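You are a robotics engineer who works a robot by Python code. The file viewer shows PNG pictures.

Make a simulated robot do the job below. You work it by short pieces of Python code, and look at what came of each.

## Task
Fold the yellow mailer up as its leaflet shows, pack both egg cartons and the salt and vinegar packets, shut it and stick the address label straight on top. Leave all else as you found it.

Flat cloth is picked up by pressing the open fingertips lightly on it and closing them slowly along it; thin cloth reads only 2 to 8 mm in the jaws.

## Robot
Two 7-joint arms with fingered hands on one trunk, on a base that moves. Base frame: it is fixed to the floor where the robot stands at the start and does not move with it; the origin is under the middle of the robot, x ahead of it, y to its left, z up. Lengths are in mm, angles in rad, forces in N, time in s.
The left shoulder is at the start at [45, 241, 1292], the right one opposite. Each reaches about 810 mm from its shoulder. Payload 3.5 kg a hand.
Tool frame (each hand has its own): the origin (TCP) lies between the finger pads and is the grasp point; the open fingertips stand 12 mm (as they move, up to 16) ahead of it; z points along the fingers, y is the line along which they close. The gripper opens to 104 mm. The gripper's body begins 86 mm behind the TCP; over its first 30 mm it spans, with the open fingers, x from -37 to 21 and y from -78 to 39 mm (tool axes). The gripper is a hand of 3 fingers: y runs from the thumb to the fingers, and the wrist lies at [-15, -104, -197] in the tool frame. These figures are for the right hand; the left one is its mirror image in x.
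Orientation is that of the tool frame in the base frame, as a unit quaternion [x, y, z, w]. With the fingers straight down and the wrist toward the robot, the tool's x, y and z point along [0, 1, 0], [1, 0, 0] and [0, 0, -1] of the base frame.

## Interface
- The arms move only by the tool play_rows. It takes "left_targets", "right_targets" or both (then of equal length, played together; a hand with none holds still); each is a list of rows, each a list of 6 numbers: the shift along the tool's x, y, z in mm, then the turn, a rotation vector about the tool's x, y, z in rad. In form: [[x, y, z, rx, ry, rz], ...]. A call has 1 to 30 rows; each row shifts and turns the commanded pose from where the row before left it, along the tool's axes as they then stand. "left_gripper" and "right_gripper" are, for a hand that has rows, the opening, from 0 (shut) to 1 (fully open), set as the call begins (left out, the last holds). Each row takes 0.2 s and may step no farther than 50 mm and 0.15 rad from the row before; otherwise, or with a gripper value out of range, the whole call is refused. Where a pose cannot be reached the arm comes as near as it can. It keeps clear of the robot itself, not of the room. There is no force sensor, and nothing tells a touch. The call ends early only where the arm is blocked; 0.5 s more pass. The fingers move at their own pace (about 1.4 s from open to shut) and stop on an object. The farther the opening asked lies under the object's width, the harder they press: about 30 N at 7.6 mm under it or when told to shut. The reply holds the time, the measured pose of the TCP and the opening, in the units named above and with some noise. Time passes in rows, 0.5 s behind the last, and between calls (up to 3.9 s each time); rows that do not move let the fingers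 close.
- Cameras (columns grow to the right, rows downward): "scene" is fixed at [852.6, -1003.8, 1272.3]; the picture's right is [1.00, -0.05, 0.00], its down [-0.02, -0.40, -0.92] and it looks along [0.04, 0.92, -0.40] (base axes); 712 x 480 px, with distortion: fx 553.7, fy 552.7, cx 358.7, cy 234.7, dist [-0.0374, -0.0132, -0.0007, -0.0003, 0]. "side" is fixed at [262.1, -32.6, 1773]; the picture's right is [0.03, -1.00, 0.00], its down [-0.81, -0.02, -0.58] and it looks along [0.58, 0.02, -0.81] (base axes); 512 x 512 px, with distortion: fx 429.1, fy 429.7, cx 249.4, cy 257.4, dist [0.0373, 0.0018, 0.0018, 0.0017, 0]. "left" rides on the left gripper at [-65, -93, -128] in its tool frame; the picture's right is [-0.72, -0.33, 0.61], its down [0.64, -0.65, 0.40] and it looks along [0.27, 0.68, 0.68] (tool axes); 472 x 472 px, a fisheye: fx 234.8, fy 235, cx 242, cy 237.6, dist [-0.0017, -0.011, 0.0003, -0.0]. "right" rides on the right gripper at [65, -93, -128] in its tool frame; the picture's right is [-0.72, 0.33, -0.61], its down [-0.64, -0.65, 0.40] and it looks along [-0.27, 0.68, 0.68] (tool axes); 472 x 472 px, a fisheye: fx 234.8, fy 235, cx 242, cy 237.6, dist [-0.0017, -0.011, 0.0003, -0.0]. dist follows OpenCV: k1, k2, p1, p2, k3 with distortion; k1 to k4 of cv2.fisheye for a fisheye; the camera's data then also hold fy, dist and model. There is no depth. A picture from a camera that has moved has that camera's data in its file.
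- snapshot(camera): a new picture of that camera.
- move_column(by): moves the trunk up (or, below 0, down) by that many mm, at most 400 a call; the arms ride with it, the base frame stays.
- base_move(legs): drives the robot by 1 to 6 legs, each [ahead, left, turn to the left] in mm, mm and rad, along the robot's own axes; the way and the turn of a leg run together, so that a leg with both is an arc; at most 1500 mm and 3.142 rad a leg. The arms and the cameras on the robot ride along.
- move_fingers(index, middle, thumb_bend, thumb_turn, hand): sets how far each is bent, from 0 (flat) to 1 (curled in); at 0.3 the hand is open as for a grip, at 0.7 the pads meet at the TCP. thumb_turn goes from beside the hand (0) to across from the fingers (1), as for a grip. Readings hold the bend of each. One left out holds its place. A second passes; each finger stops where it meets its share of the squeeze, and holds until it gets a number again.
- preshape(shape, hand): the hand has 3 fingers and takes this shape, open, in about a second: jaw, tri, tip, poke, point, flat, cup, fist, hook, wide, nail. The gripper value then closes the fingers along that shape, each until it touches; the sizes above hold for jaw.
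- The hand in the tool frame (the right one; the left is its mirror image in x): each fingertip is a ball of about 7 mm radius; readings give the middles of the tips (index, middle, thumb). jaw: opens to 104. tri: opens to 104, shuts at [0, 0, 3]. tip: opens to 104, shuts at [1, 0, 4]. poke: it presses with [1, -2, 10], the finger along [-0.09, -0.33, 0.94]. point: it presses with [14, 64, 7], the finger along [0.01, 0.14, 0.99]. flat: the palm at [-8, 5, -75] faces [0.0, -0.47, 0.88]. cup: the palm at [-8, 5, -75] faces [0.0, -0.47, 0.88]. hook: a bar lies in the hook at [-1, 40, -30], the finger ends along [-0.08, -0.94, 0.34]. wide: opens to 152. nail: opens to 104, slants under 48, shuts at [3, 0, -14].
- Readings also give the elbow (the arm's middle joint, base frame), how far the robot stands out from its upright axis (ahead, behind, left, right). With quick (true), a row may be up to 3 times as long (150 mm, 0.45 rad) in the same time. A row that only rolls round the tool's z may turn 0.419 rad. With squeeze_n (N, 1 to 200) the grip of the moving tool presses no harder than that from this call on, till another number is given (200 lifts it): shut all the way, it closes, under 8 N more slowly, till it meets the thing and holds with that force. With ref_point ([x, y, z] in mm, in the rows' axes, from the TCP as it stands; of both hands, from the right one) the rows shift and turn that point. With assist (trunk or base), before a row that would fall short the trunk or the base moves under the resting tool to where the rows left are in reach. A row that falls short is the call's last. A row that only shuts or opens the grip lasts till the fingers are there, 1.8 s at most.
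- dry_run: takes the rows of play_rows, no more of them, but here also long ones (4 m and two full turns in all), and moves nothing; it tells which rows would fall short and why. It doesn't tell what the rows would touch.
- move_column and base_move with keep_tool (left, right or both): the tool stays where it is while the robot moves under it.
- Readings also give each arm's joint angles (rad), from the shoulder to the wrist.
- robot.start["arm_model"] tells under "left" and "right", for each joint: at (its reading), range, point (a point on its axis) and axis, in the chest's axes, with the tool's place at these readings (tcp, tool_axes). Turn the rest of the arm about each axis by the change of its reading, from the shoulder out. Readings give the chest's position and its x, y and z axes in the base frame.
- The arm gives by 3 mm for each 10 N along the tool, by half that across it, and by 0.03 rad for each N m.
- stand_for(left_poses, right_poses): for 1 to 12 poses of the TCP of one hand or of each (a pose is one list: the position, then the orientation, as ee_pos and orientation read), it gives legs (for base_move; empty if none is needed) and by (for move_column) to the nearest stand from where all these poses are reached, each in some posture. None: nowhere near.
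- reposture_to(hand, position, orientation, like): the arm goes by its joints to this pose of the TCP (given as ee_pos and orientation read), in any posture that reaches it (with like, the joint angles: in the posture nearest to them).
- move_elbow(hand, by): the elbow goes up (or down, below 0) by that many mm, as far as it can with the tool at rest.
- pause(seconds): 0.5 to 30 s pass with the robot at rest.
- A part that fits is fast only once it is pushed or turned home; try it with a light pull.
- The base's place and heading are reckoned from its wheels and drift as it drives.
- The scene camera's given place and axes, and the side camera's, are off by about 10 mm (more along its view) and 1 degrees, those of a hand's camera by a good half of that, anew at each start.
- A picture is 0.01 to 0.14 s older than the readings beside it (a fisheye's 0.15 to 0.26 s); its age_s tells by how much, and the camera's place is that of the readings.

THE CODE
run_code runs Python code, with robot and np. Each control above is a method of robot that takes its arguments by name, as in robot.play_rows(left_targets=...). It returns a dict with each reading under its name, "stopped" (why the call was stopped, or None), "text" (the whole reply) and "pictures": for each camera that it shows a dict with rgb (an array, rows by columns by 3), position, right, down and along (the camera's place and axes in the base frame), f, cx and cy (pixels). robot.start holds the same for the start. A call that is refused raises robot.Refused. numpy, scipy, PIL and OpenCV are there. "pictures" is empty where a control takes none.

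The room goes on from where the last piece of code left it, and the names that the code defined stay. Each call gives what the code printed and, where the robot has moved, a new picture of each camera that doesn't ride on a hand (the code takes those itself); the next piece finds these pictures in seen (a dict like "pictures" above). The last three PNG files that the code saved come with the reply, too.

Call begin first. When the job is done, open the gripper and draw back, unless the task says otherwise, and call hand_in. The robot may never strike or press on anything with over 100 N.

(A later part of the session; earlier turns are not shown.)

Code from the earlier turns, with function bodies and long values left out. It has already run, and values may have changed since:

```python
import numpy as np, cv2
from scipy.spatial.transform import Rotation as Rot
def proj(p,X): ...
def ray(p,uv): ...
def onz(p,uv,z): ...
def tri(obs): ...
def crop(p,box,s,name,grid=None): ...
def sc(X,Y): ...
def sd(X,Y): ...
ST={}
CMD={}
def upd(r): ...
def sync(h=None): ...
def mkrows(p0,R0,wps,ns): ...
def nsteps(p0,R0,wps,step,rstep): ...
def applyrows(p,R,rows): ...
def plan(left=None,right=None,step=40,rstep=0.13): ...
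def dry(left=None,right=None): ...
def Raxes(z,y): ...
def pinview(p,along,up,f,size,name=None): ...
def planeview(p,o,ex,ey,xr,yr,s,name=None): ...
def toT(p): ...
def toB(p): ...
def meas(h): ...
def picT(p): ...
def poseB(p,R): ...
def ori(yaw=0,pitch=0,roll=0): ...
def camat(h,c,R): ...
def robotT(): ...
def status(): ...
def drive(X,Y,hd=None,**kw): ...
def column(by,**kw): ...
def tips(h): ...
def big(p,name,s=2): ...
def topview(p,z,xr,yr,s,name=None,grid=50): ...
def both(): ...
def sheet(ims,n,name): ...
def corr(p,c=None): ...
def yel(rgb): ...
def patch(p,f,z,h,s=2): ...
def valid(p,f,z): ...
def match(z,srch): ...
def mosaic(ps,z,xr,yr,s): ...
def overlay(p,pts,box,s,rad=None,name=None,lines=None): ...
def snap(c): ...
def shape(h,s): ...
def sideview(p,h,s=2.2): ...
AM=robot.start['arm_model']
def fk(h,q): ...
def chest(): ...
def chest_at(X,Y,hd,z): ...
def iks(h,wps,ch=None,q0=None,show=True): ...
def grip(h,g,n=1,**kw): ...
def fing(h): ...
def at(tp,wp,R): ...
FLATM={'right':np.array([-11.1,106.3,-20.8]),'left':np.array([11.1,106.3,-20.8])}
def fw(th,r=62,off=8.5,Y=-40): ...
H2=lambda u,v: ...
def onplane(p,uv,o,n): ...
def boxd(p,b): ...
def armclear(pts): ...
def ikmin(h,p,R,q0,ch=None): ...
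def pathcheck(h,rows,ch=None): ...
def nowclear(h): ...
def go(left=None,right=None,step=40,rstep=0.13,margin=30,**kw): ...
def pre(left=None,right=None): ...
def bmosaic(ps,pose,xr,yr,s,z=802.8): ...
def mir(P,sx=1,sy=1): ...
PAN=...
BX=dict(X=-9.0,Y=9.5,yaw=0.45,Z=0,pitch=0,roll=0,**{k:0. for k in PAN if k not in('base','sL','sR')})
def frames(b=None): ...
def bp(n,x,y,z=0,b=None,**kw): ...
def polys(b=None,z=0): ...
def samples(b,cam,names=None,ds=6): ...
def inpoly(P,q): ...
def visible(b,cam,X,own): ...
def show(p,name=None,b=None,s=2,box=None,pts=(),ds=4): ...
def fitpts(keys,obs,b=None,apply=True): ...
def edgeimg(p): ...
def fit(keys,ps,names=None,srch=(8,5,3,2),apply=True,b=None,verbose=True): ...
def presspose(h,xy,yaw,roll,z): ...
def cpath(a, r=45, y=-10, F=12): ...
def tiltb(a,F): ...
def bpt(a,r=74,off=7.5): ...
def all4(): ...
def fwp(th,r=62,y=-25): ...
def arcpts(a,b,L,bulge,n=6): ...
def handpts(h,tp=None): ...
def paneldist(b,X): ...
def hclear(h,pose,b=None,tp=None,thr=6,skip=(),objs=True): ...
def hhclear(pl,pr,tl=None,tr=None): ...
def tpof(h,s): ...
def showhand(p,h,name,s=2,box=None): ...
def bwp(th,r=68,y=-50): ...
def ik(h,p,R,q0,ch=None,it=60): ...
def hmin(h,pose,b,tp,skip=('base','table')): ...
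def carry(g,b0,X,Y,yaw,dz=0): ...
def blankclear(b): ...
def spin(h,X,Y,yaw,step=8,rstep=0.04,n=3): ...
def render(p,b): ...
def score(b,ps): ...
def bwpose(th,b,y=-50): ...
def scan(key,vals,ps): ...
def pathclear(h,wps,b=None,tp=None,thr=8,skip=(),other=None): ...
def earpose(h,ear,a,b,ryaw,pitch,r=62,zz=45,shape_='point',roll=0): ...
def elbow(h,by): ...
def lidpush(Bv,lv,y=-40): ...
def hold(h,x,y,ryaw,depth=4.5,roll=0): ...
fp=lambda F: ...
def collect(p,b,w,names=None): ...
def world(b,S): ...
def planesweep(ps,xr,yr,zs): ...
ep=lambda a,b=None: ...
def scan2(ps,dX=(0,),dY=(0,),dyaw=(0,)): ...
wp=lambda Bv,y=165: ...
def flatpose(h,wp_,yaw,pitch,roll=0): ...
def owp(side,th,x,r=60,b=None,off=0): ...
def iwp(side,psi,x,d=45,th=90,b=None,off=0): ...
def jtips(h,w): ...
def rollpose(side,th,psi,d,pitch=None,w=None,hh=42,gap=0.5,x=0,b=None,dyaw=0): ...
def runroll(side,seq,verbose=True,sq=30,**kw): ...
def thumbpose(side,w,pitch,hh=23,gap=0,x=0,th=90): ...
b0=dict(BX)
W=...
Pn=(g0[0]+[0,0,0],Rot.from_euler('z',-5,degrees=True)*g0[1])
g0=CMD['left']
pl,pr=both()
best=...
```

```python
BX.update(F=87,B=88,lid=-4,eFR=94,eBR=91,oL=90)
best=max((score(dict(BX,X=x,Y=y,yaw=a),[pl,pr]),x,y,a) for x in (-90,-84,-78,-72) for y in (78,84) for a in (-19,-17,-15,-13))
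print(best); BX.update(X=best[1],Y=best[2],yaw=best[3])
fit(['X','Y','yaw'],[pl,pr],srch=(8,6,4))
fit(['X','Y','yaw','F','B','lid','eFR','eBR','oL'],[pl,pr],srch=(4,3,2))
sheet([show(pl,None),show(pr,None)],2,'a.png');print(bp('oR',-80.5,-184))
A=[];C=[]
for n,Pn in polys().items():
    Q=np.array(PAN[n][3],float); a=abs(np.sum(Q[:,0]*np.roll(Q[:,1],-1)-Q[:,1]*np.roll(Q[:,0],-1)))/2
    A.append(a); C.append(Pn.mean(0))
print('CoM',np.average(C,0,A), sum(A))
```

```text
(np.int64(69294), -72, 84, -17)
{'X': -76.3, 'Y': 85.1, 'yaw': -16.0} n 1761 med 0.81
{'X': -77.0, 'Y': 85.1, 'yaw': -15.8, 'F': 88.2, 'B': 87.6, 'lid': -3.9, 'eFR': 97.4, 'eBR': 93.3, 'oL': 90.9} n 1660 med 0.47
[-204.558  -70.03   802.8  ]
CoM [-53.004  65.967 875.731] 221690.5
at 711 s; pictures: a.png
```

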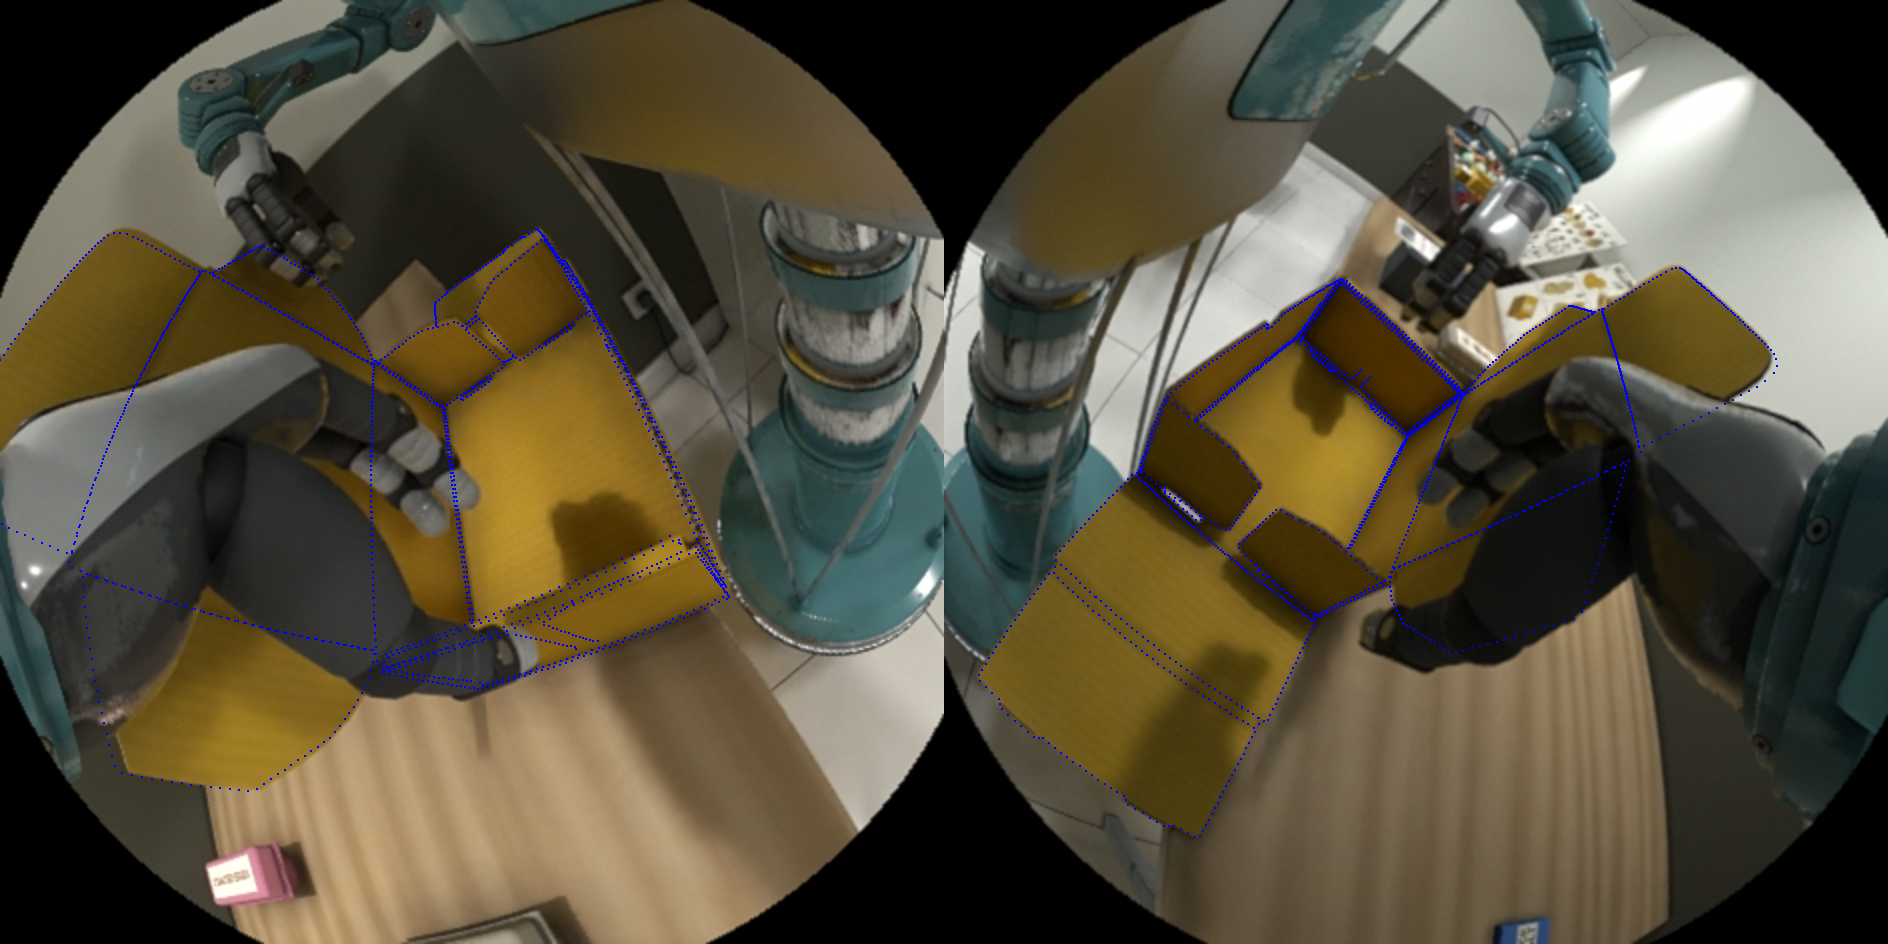

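```python
def wallgrip(side,x=0,hh=38,b=None):
    b=b or BX; s=1 if side=='L' else -1
    return at([0,0,3],bp('base',x,s*120.2,hh,b),ori(b['yaw']-90*s,0))
G=wallgrip('L')
W=[(G[0]+[0,0,75],G[1]),G]
pathclear('left',W,None,None,8,(),CMD['right']); pre(left=W)
go(left=W,step=18); grip('left',0,5,squeeze_n=15); print(ST['left_width'])
b0=dict(BX); g0=CMD['left']
W=[carry(g0,b0,b0['X']+(-47-b0['X'])*t,b0['Y']+(80-b0['Y'])*t,b0['yaw']+(-7-b0['yaw'])*t) for t in np.linspace(0.25,1,4)]
go(left=W,step=5,rstep=0.02)
pl,pr=both()
best=max((score(dict(BX,X=x,Y=y,yaw=a),[pl,pr]),x,y,a) for x in (-66,-60,-54,-48,-42) for y in (80,) for a in (-14,-12,-10,-8,-6))
print(best); BX.update(X=best[1],Y=best[2],yaw=best[3])
fit(['X','Y','yaw'],[pl,pr],srch=(8,6,4,2))
sheet([show(pl,None),show(pr,None)],2,'a.png');print(bp('oR',-80.5,-184))
```

```text
left path: [] other hand (184, 'middle', 'index')
left ((145.0349753932428, 'printer'), np.float64(5.56507313253896e-13), array([ -70.,  507., 1213.]), array([ 1.42,  0.64, -2.15,  1.82,  1.84, -0.45, -1.03]))
every row is in reach
left at [-46.3 199.5 841.8] err [-2.  -1.3 -2. ] rot [0.003 0.001 0.008] w 50.3
6.6
left at [-33.7 198.4 843.8] err [-1.4 -0.9  0. ] rot [-0.002  0.001  0.   ] w 6.4
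(np.int64(64085), -54, 80, -10)
{'X': -53.7, 'Y': 80.3, 'yaw': -10.6} n 1529 med 0.54
[-166.673  -85.752  802.8  ]
at 719 s; pictures: scene, side, a.png
```

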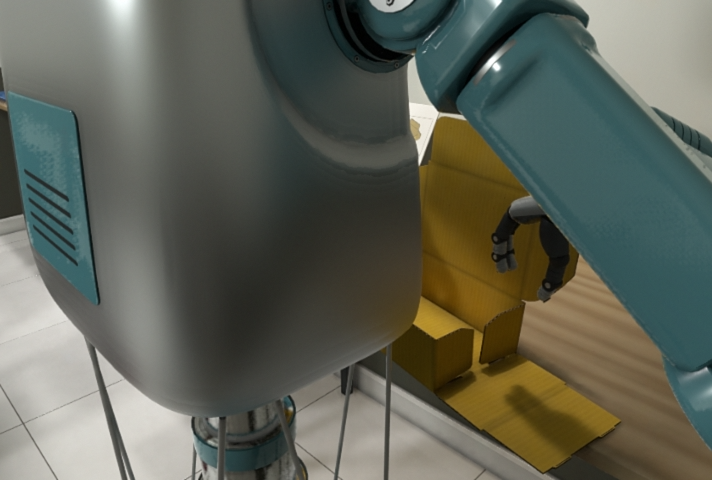

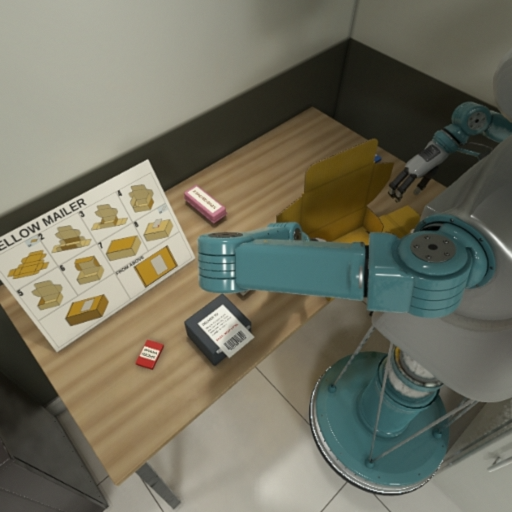

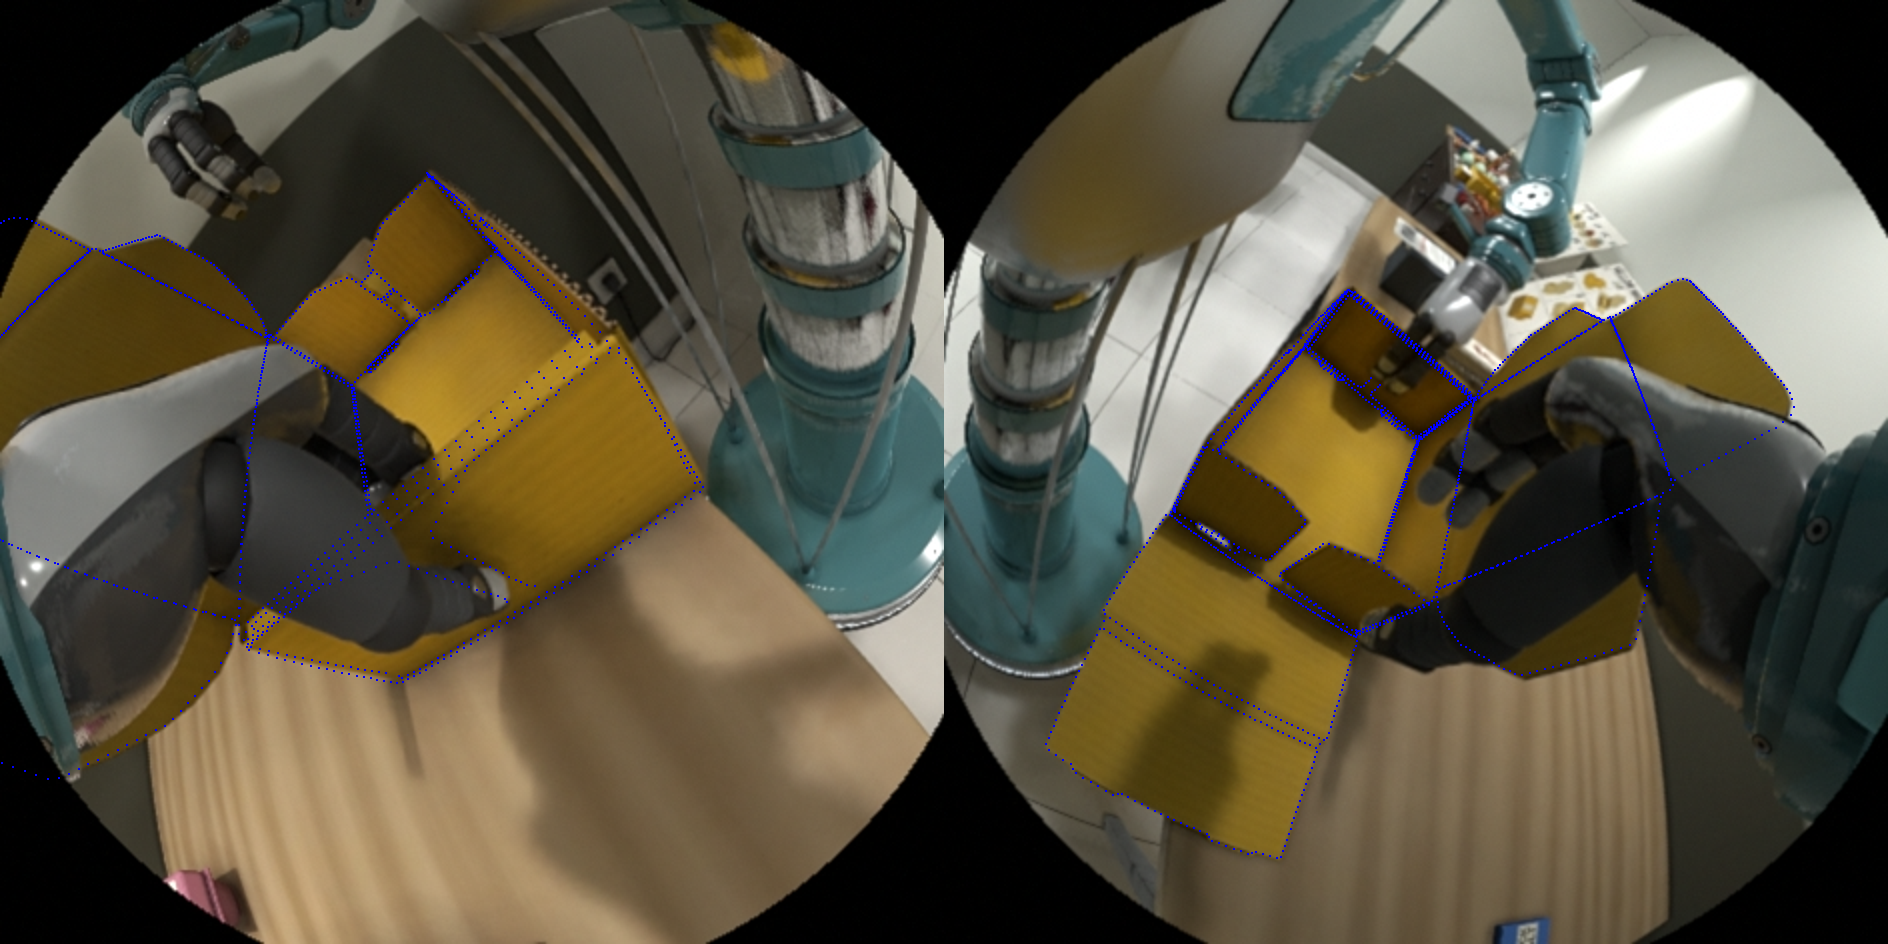

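```python
g0=CMD['left']
go(left=(g0[0],Rot.from_euler('z',3,degrees=True)*g0[1]),rstep=0.015)
grip('left',0.5,4)
g0=CMD['left']
go(left=[(g0[0]+[0,0,40],g0[1]),(g0[0]+[-10,0,80],g0[1])],step=20)
pl,pr=both()
best=max((score(dict(BX,X=x,Y=y,yaw=a),[pl,pr]),x,y,a) for x in (-58,-53,-48,-43,-38) for y in (80,) for a in (-11,-9,-7,-5,-3))
print(best); BX.update(X=best[1],Y=best[2],yaw=best[3])
fit(['X','Y','yaw'],[pl,pr],srch=(8,6,4))
fit(['X','Y','yaw','F','B','lid','eFR','eBR','oL'],[pl,pr],srch=(4,3,2))
sheet([show(pl,None),show(pr,None)],2,'a.png');print(bp('oR',-80.5,-184))
q=bp('base',8,42)
P1=presspose('left',q[:2],BX['yaw']-88,0,809.8+10); P2=presspose('left',q[:2],BX['yaw']-88,0,809.8-4.5)
W=[(np.array([*P1[0][:2],920]),P1[1]),P1]
pathclear('left',W,None,None,14,(),CMD['right']); pre(left=W)
```

```text
left at [-34.5 197.9 842.7] err [-2.2 -1.4 -1.1] rot [-0.003 -0.003  0.005] w 6.4
left at [-41.9 199.1 923.2] err [ 0.4 -0.3 -0.6] rot [-0.003 -0.003  0.009] w 49.5
(np.int64(62474), -48, 80, -9)
{'X': -49.5, 'Y': 79.7, 'yaw': -8.2} n 1596 med 0.94
{'X': -49.7, 'Y': 79.9, 'yaw': -8.0, 'F': 88.0, 'B': 86.5, 'lid': -3.2, 'eFR': 96.9, 'eBR': 91.7, 'oL': 90.5} n 1523 med 0.5
[-155.024  -91.106  802.8  ]
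left path: [('index_tip~base', 10.0), ('thumb_tip~base', 10.0), ('middle_tip~base', 10.0), ('index_tip~table', 13.0), ('thumb_tip~table', 13.0), ('middle_tip~table', 13.0)] other hand (112, 'middle', 'index')
left ((136.94750731183967, 'table'), np.float64(1.875829891351195e-12), array([ -48.,  446., 1189.]), array([ 1.35,  0.41, -2.15,  1.71,  1.48, -0.31, -0.45]))
every row is in reach
at 724 s; pictures: scene, side, a.png
```

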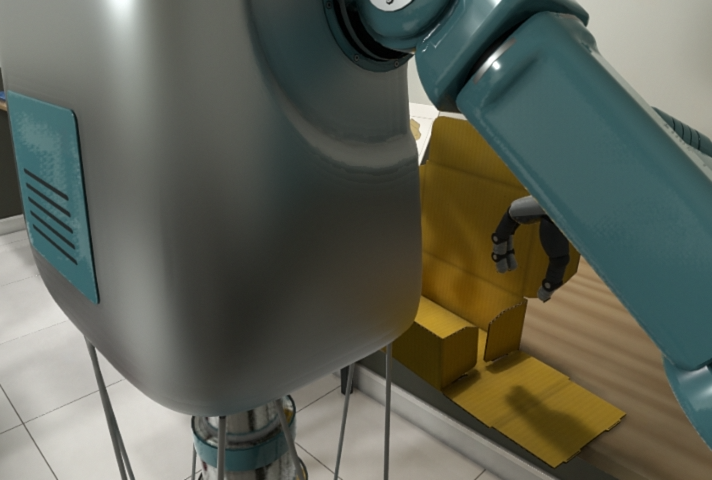

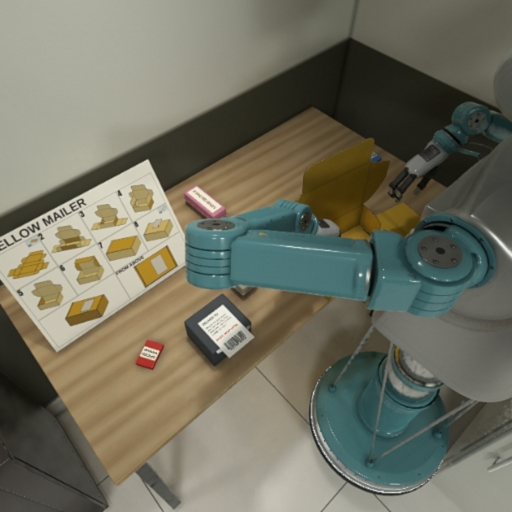

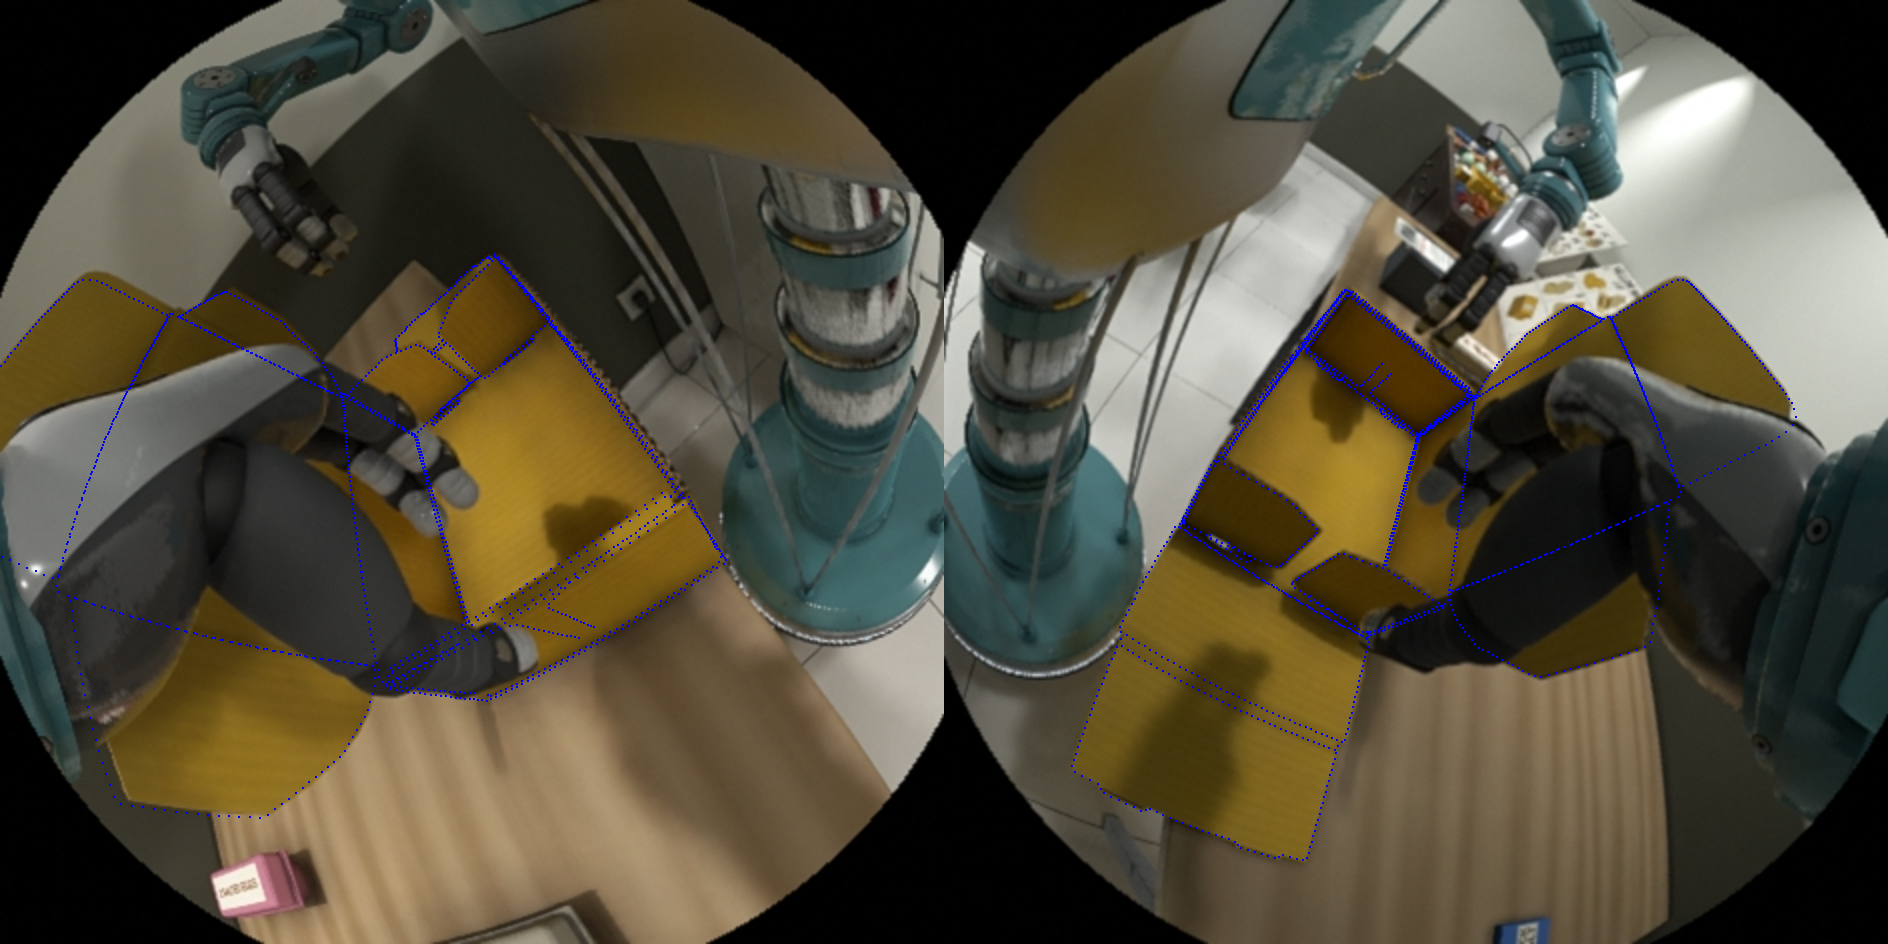

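```python
go(left=W,step=22); go(left=P2,step=6); print(tips('left'))
p,R=CMD['right']; Pn=(np.array([-135,-175,950.]),ori(57,20)); 
pathclear('right',[Pn],None,None,20,(),CMD['left']); pre(right=Pn)
go(right=Pn,step=30)
shape('right','flat'); upd(robot.pause(seconds=1.5)); FRt=np.array(ST['right_fingertips'],float); print(FRt)
w0,_=owp('R',0,-57); print(w0)
W=[flatpose('right',[-188,-140,900],55,25),flatpose('right',[-188,-140,774],55,25),flatpose('right',[w0[0],w0[1]-3,774],55,25)]
pathclear('right',W,None,FRt,12,(),CMD['left']); pre(right=W)
```

```text
left at [-36.8 117.9 821.9] err [-0.9 -2.5 -1.5] rot [-0.001  0.     0.003] w 49.5
left at [-36.  116.8 814.8] err [-0.1 -3.5  5.9] rot [ 0.009 -0.002  0.006] w 51.3
[[-44.28   83.825 810.905]
 [-28.896  82.911 811.414]
 [-33.773 151.321 810.573]]
right path: [] other hand (163, 'index', 'index_tip')
right ((82.01228668247262, 'microwave'), np.float64(3.2530926331895307e-13), array([-490., -332., 1135.]), array([-0.89,  0.66,  0.57,  2.32,  1.73, -0.97, -1.2 ]))
every row is in reach
right at [-137.3 -174.5  949.7] err [-2.3  0.5 -0.3] rot [ 0.003 -0.002 -0.002] w 51.9
[[ 12.   96.2 -23.9]
 [-11.4 104.2 -16. ]
 [ 41.9  56.2 -46.9]]
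[-131.753  -94.376  793.   ]
right path: [('middle~iR', 7.0), ('index~oR', 9.0), ('index~sR', 12.0), ('palm~iR', 12.0)] other hand (189, 'index', 'middle_tip')
right ((26.160004975537618, 'microwave'), np.float64(5.142487636613952e-13), array([-465., -228., 1036.]), array([-0.56,  0.28,  0.27,  1.43,  1.79, -1.11, -2.11]))
every row is in reach
at 731 s; pictures: scene, side
```

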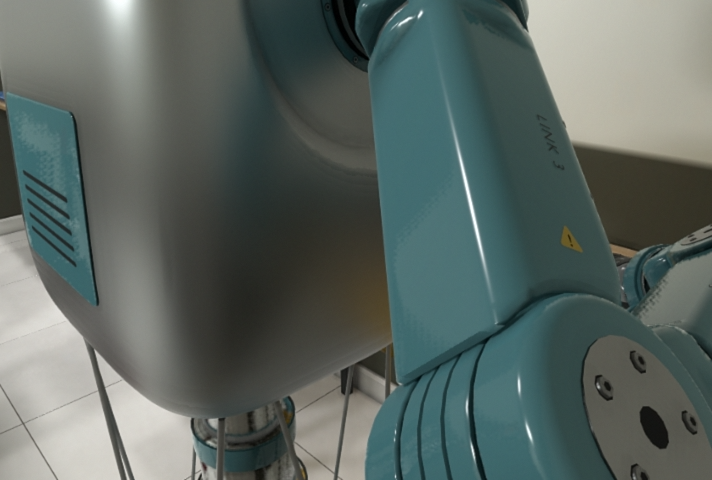

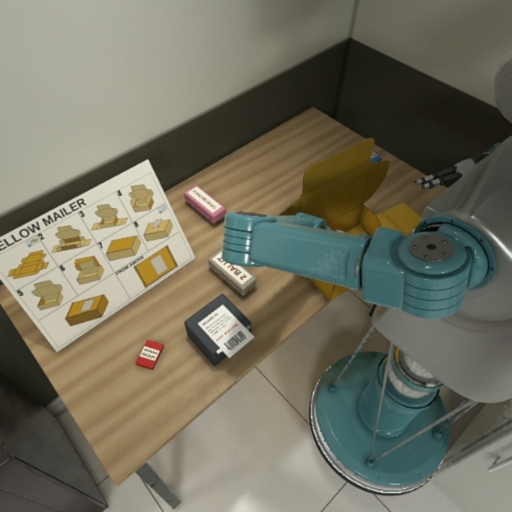

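```python
status(); print(nowclear('right'))
def swivel(h,P,q0,ch=None):
    """list postures on the null-space circle"""
    out=[]; c,C=ch or chest()
    for sgn in (1,-1):
        q=np.array(q0,float); prev=None
        for i in range(14):
            Pp,M,pts,axs=fk(h,q); J=np.concatenate([np.cross(axs,Pp-pts).T/300,axs.T]); n=np.linalg.svd(J)[2][-1]
            if prev is None: n=n*np.sign(n[2])*sgn
            elif n@prev<0: n=-n
            prev=n; q,e,pw=ik(h,*P,q+0.22*n,ch,it=10)
            if e>2: break
            out.append((sgn*(i+1),q.copy(),pw))
    return sorted(out,key=lambda a:a[0])
for k,q,pw in swivel('right',CMD['right'],ST['right_joint angles']): print(k,q.round(2),pw[3].round(),armclear(pw))
print(np.array(AM['right']['range']).round(2).tolist())
```

```text
t 731.2 robot -363 104 0.3 chest [-338.  105. 1285.]
left [-34.8 118.1 814.9] z [-0.   -0.01 -1.  ] y [-0.1  -1.    0.01] w 51.6 elb [ -47.  438. 1186.] q [1.351, 0.387, -2.168, 1.684, 1.443, -0.298, -0.403]
right [-138.9 -173.3  949.9] z [ 0.19  0.29 -0.94] y [0.51 0.79 0.34] w 96.0 elb [-494. -322. 1130.] q [-0.878, 0.616, 0.583, 2.337, 1.714, -1.018, -1.196]
(76.41733081595669, 'microwave')
-3 [-1.13  0.93  0.58  2.33  1.93 -0.65 -1.31] [-465. -387. 1201.] (75.46661454573854, 'wallR')
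-2 [-1.06  0.85  0.57  2.33  1.86 -0.74 -1.26] [-475. -373. 1182.] (89.22543893112953, 'wallR')
-1 [-0.96  0.74  0.56  2.33  1.78 -0.87 -1.22] [-486. -351. 1154.] (87.080220517464, 'microwave')
1 [-0.77  0.51  0.6   2.33  1.65 -1.16 -1.17] [-491. -297. 1096.] (80.68883240226546, 'microwave')
2 [-0.68  0.4   0.63  2.33  1.6  -1.31 -1.16] [-485. -268. 1069.] (86.57874125886156, 'microwave')
3 [-0.59  0.28  0.68  2.33  1.54 -1.46 -1.16] [-474. -237. 1045.] (98.30300609381914, 'microwave')
4 [-0.5   0.18  0.73  2.33  1.49 -1.62 -1.17] [-457. -207. 1025.] (115.47793309412833, 'microwave')
5 [-0.4   0.07  0.79  2.33  1.44 -1.76 -1.18] [-435. -178. 1008.] (137.45991993106117, 'microwave')
6 [-0.3  -0.02  0.86  2.33  1.38 -1.91 -1.21] [-409. -152.  996.] (154.96198139253232, 'wallR')
7 [-0.24 -0.07  0.9   2.33  1.35 -1.99 -1.23] [-392. -138.  990.] (154.96262523637836, 'wallR')
8 [-0.24 -0.07  0.9   2.33  1.35 -1.99 -1.23] [-392. -137.  990.] (154.9624576655226, 'wallR')
9 [-0.24 -0.07  0.9   2.33  1.35 -1.99 -1.23] [-392. -137.  990.] (154.96245562225715, 'wallR')
10 [-0.24 -0.07  0.9   2.33  1.35 -1.99 -1.23] [-392. -137.  990.] (154.96245560856528, 'wallR')
11 [-0.24 -0.07  0.9   2.33  1.35 -1.99 -1.23] [-392. -137.  990.] (154.9624556084737, 'wallR')
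12 [-0.24 -0.07  0.9   2.33  1.35 -1.99 -1.23] [-392. -137.  990.] (154.96245560847308, 'wallR')
13 [-0.24 -0.07  0.9   2.33  1.35 -1.99 -1.23] [-392. -137.  990.] (154.96245560847308, 'wallR')
14 [-0.24 -0.07  0.9   2.33  1.35 -1.99 -1.23] [-392. -137.  990.] (154.96245560847308, 'wallR')
[[-1.15, 2.97], [-0.4, 2.57], [-2.57, 2.57], [0.03, 2.51], [-2.86, 2.86], [-2.01, 2.01], [-3.0, 3.0]]
at 731 s; pictures: none, as the robot has not moved
```

```python
for yw,pt,Yd in ((55,25,-140),(65,25,-140),(65,18,-120),(70,20,-110),(75,22,-110),(65,20,-160)):
    W=[flatpose('right',[-182,Yd,890],yw,pt),flatpose('right',[-182,Yd,772],yw,pt),flatpose('right',[w0[0],w0[1]-3,772],60,24)]
    print(yw,pt,Yd); pathclear('right',W,None,FRt,12,(),CMD['left']); print(pathcheck('right',plan(None,W,30,0.13)['right']))
```

```text
55 25 -140
right path: [('palm~iR', 4.0), ('middle~iR', 5.0), ('index~oR', 10.0), ('index~iR', 11.0), ('index~sR', 12.0)] other hand (190, 'index_d', 'middle_tip')
((32.824917028528716, 'microwave'), np.float64(5.542667682063353e-13), array([-451., -244., 1035.]), array([-0.52,  0.34,  0.24,  1.4 ,  1.77, -1.14, -2.1 ]))
65 25 -140
right path: [('palm~iR', 4.0), ('middle~iR', 5.0), ('index~oR', 10.0), ('index~iR', 11.0), ('index~sR', 12.0)] other hand (190, 'index_d', 'middle_tip')
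((58.539181742017945, 'microwave'), np.float64(4.999431855777439e-13), array([-451., -247., 1036.]), array([-0.52,  0.36,  0.22,  1.4 ,  1.79, -1.13, -2.1 ]))
65 18 -120
right path: [('palm~iR', 4.0), ('middle~iR', 5.0), ('index~oR', 10.0), ('index~iR', 11.0), ('index~sR', 12.0)] other hand (190, 'index_d', 'middle_tip')
((47.54684230405326, 'microwave'), np.float64(4.661041851337159e-13), array([-451., -247., 1036.]), array([-0.52,  0.36,  0.22,  1.4 ,  1.79, -1.13, -2.1 ]))
70 20 -110
right path: [('palm~iR', 4.0), ('middle~iR', 5.0), ('index~oR', 10.0), ('index~iR', 11.0), ('index~sR', 12.0)] other hand (190, 'index_d', 'middle_tip')
((63.65475950284332, 'microwave'), np.float64(5.556091697593581e-13), array([-451., -249., 1037.]), array([-0.53,  0.37,  0.21,  1.4 ,  1.8 , -1.12, -2.1 ]))
75 22 -110
right path: [('palm~iR', 4.0), ('middle~iR', 5.0), ('index~oR', 10.0), ('index~iR', 11.0), ('index~sR', 12.0)] other hand (190, 'index_d', 'middle_tip')
((75.59863241374524, 'microwave'), np.float64(4.4468838958503947e-13), array([-451., -252., 1038.]), array([-0.53,  0.38,  0.2 ,  1.4 ,  1.81, -1.11, -2.11]))
65 20 -160
right path: [('palm~iR', 4.0), ('middle~iR', 5.0), ('index~oR', 10.0), ('index~iR', 11.0), ('index~sR', 12.0)] other hand (190, 'index_d', 'middle_tip')
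((58.06167820971814, 'microwave'), np.float64(5.465803108412289e-13), array([-451., -246., 1035.]), array([-0.52,  0.35,  0.23,  1.4 ,  1.78, -1.13, -2.1 ]))
at 731 s; pictures: none, as the robot has not moved
```

```python
w0,_=owp('R',0,-62); print(w0)
W=[flatpose('right',[-190,-120,890],74,22),flatpose('right',[-192,-120,790],72,24),flatpose('right',[-175,-120,770],56,25),flatpose('right',[w0[0],w0[1]-2,772],52,25)]
pathclear('right',W,None,FRt,14,(),CMD['left']); pre(right=W)
for th,x,yw in ((8,-62,52),(20,-62,52),(32,-55,56),(45,-40,62),(55,-30,63),(65,-20,63),(75,-12,63),(83,-8,63),(89,-8,63)):
    w,b=owp('R',th,x); P=flatpose('right',w,yw,25)
    print(th,w.round(),hclear('right',P,b,FRt,thr=8))
```

```text
[-136.704  -93.681  793.   ]
right path: [('middle~iR', 13.0)] other hand (190, 'index_d', 'middle_tip')
right ((71.26423504122704, 'microwave'), np.float64(5.081383181401491e-13), array([-476., -224., 1042.]), array([-0.6 ,  0.27,  0.25,  1.44,  1.84, -1.05, -2.14]))
every row is in reach
8 [-137.  -94.  801.] middle~iR:-1 middle~sR:-1 middle~oR:-0 middle_d~oR:2 index_d~oR:3 index_tip~oR:4 middle_tip~oR:5 middle_d~sR:6 index~oR:7
20 [-137.  -93.  814.] index_tip~oR:3 index_d~oR:3 middle_d~oR:4 middle~sR:4 middle~oR:4 middle_tip~oR:5 middle~iR:6 index~oR:8
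32 [-129.  -90.  826.] index_d~oR:-0 index_tip~oR:1 index~oR:2 middle_tip~oR:4 index~sR:5 middle_d~oR:6 index_d~sR:7 index~iR:7
45 [-113.  -85.  838.] index_tip~oR:2 index_d~oR:3 middle_tip~oR:4 index_d~sR:7 index~sR:7 index~oR:7 index~iR:8
55 [-102.  -80.  846.] index_tip~oR:3 middle_tip~oR:3 index_d~oR:6
65 [-91. -73. 852.] middle_tip~oR:2 index_tip~oR:3 index_d~oR:8
75 [-82. -65. 857.] middle_tip~oR:1 index_tip~oR:3
83 [-77. -57. 860.] middle_tip~oR:1 index_tip~oR:3
89 [-76. -51. 861.] middle_tip~oR:0 index_tip~oR:2
at 731 s; pictures: scene, side
```

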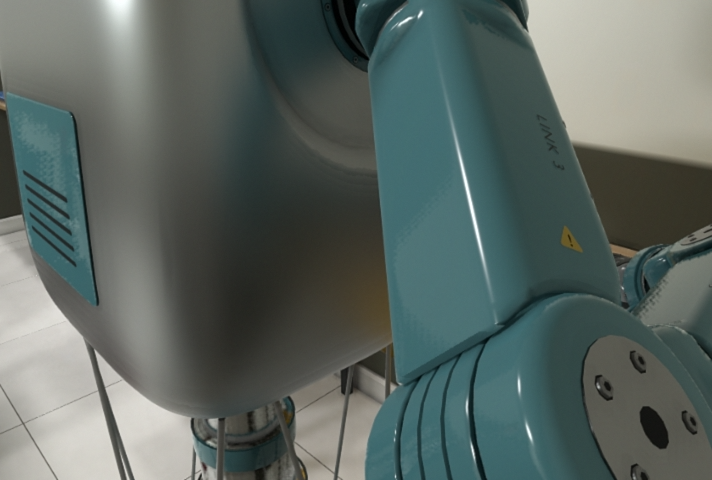

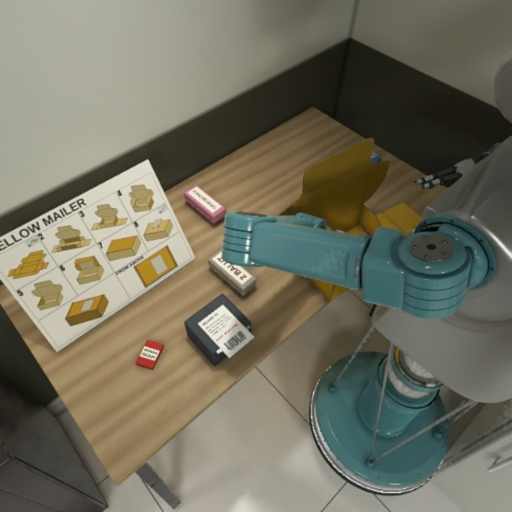

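```python
p,R=CMD['right']
mid=((p+W[0][0])/2, R*Rot.from_rotvec((R.inv()*W[0][1]).as_rotvec()/2))
for P in (mid,W[0],W[1],W[2]):
    go(right=P,step=20,rstep=0.08,margin=45); print('  elbow',toT(ST['right_elbow']).round(),nowclear('right'))
print(tips('right'),ST['right_fingertips'])
pl,pr=both()
fit(['X','Y','yaw'],[pl,pr],srch=(4,3,2))
sheet([show(pl,None),show(pr,None,pts=tips('right'))],2,'a.png')
```

```text
right at [-183.1 -189.2  890.7] err [-2.7  0.4  0.3] rot [-0.001 -0.001 -0.002] w 96.0
  elbow [-502. -308. 1122.] (67.7805925737257, 'microwave')
right at [-228.  -203.2  830.1] err [-2.3  1.  -0.8] rot [ 0.    -0.005 -0.004] w 96.0
  elbow [-498. -308. 1111.] (74.00976493328051, 'microwave')
right at [-230.5 -200.1  726.7] err [-0.5  0.8 -1.1] rot [-0.002 -0.003 -0.005] w 96.0
  elbow [-453. -278. 1056.] (105.76462508823971, 'wallR')
right at [-235.1 -186.2  705.8] err [-2.   0.2 -0.4] rot [ 0.002 -0.004  0.   ] w 96.0
  elbow [-480. -235. 1045.] (94.16424715144274, 'microwave')
[[-202.265 -115.665  768.418]
 [-176.926 -119.955  764.741]
 [-250.679 -137.202  771.933]] [[12.0, 96.2, -23.9], [-11.4, 104.2, -16.0], [40.1, 57.1, -46.3]]
{'X': -49.3, 'Y': 80.3, 'yaw': -8.5} n 1173 med 0.57
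at 738 s; pictures: scene, side, a.png
```

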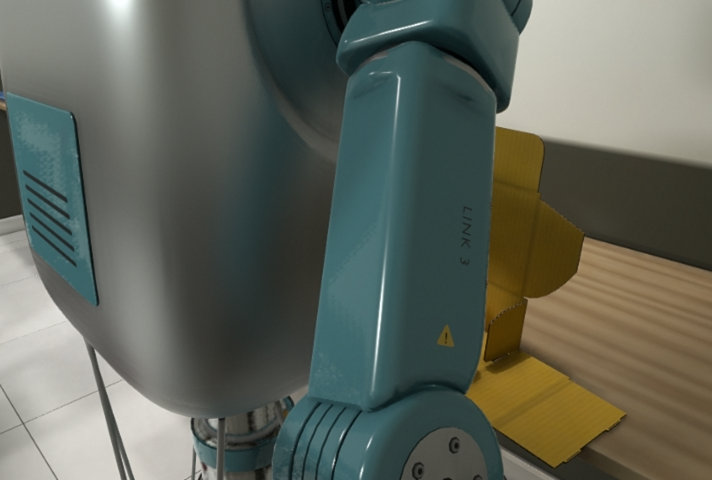

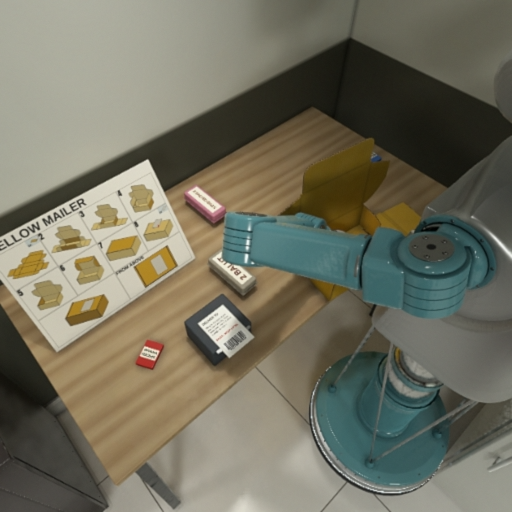

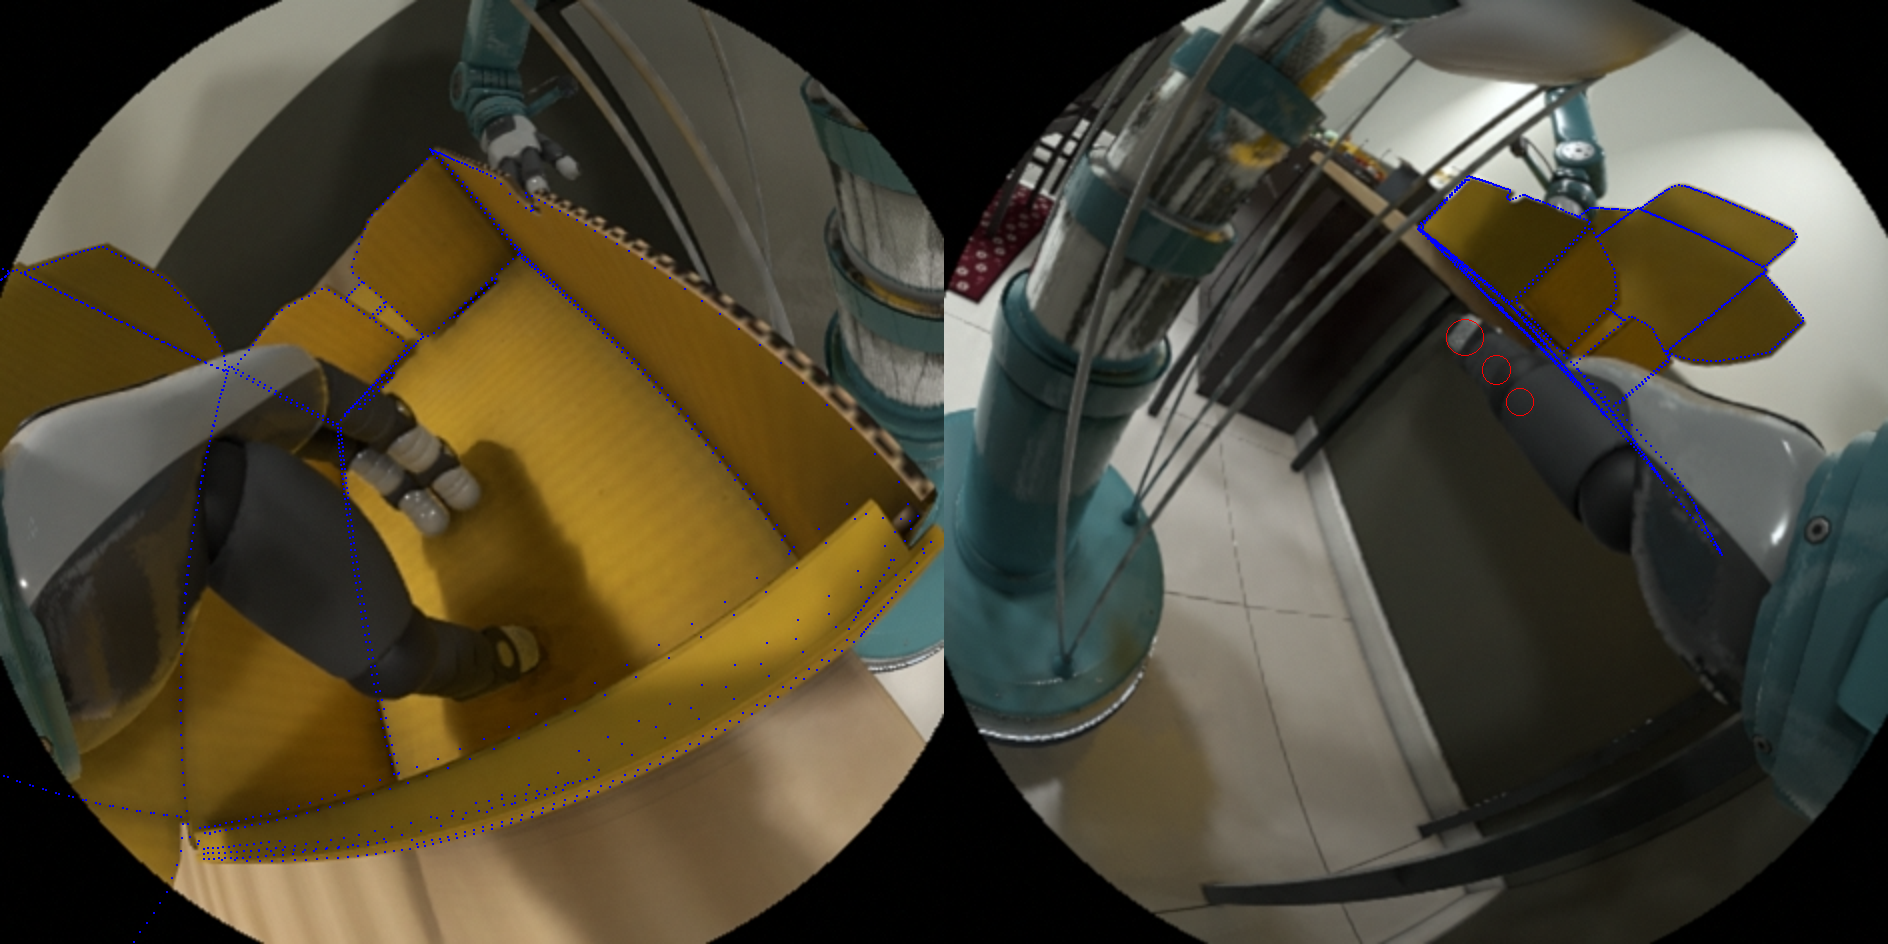

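```python
FLATM['right']=np.array([-11.4,104.5,-17.0])
go(right=flatpose('right',[w0[0],w0[1]-2,774],52,25),step=15)
W=[]
for th,x,yw in ((8,-62,52),(20,-62,52),(32,-55,55),(45,-42,60),(55,-30,62)):
    w,b=owp('R',th,x); P=flatpose('right',w,yw,25); W.append(P)
pre(right=W)
go(right=W,step=6,rstep=0.05)
pl,pr=both(); BX['oR']=56
fit(['X','Y','yaw','oR','iR'],[pl,pr],srch=(6,4,3,2))
sheet([show(pl,None),show(pr,None,pts=tips('right'))],2,'a.png')
```

```text
right at [-201.3 -156.7  715.3] err [-1.7  0.9  0.9] rot [-0.002 -0.002  0.   ] w 96.0
right ((69.18722366026446, 'microwave'), np.float64(5.073293128347888e-13), array([-465., -268., 1057.]), array([-0.61,  0.44,  0.22,  1.75,  1.75, -1.08, -1.81]))
every row is in reach
right at [-157.8 -150.7  786. ] err [-3.2 -0.  -0.2] rot [-0.003 -0.002 -0.006] w 0.0
{'X': -50.2, 'Y': 79.4, 'yaw': -8.3, 'oR': 59.0, 'iR': -0.8} n 1164 med 0.5
at 745 s; pictures: scene, side, a.png
```

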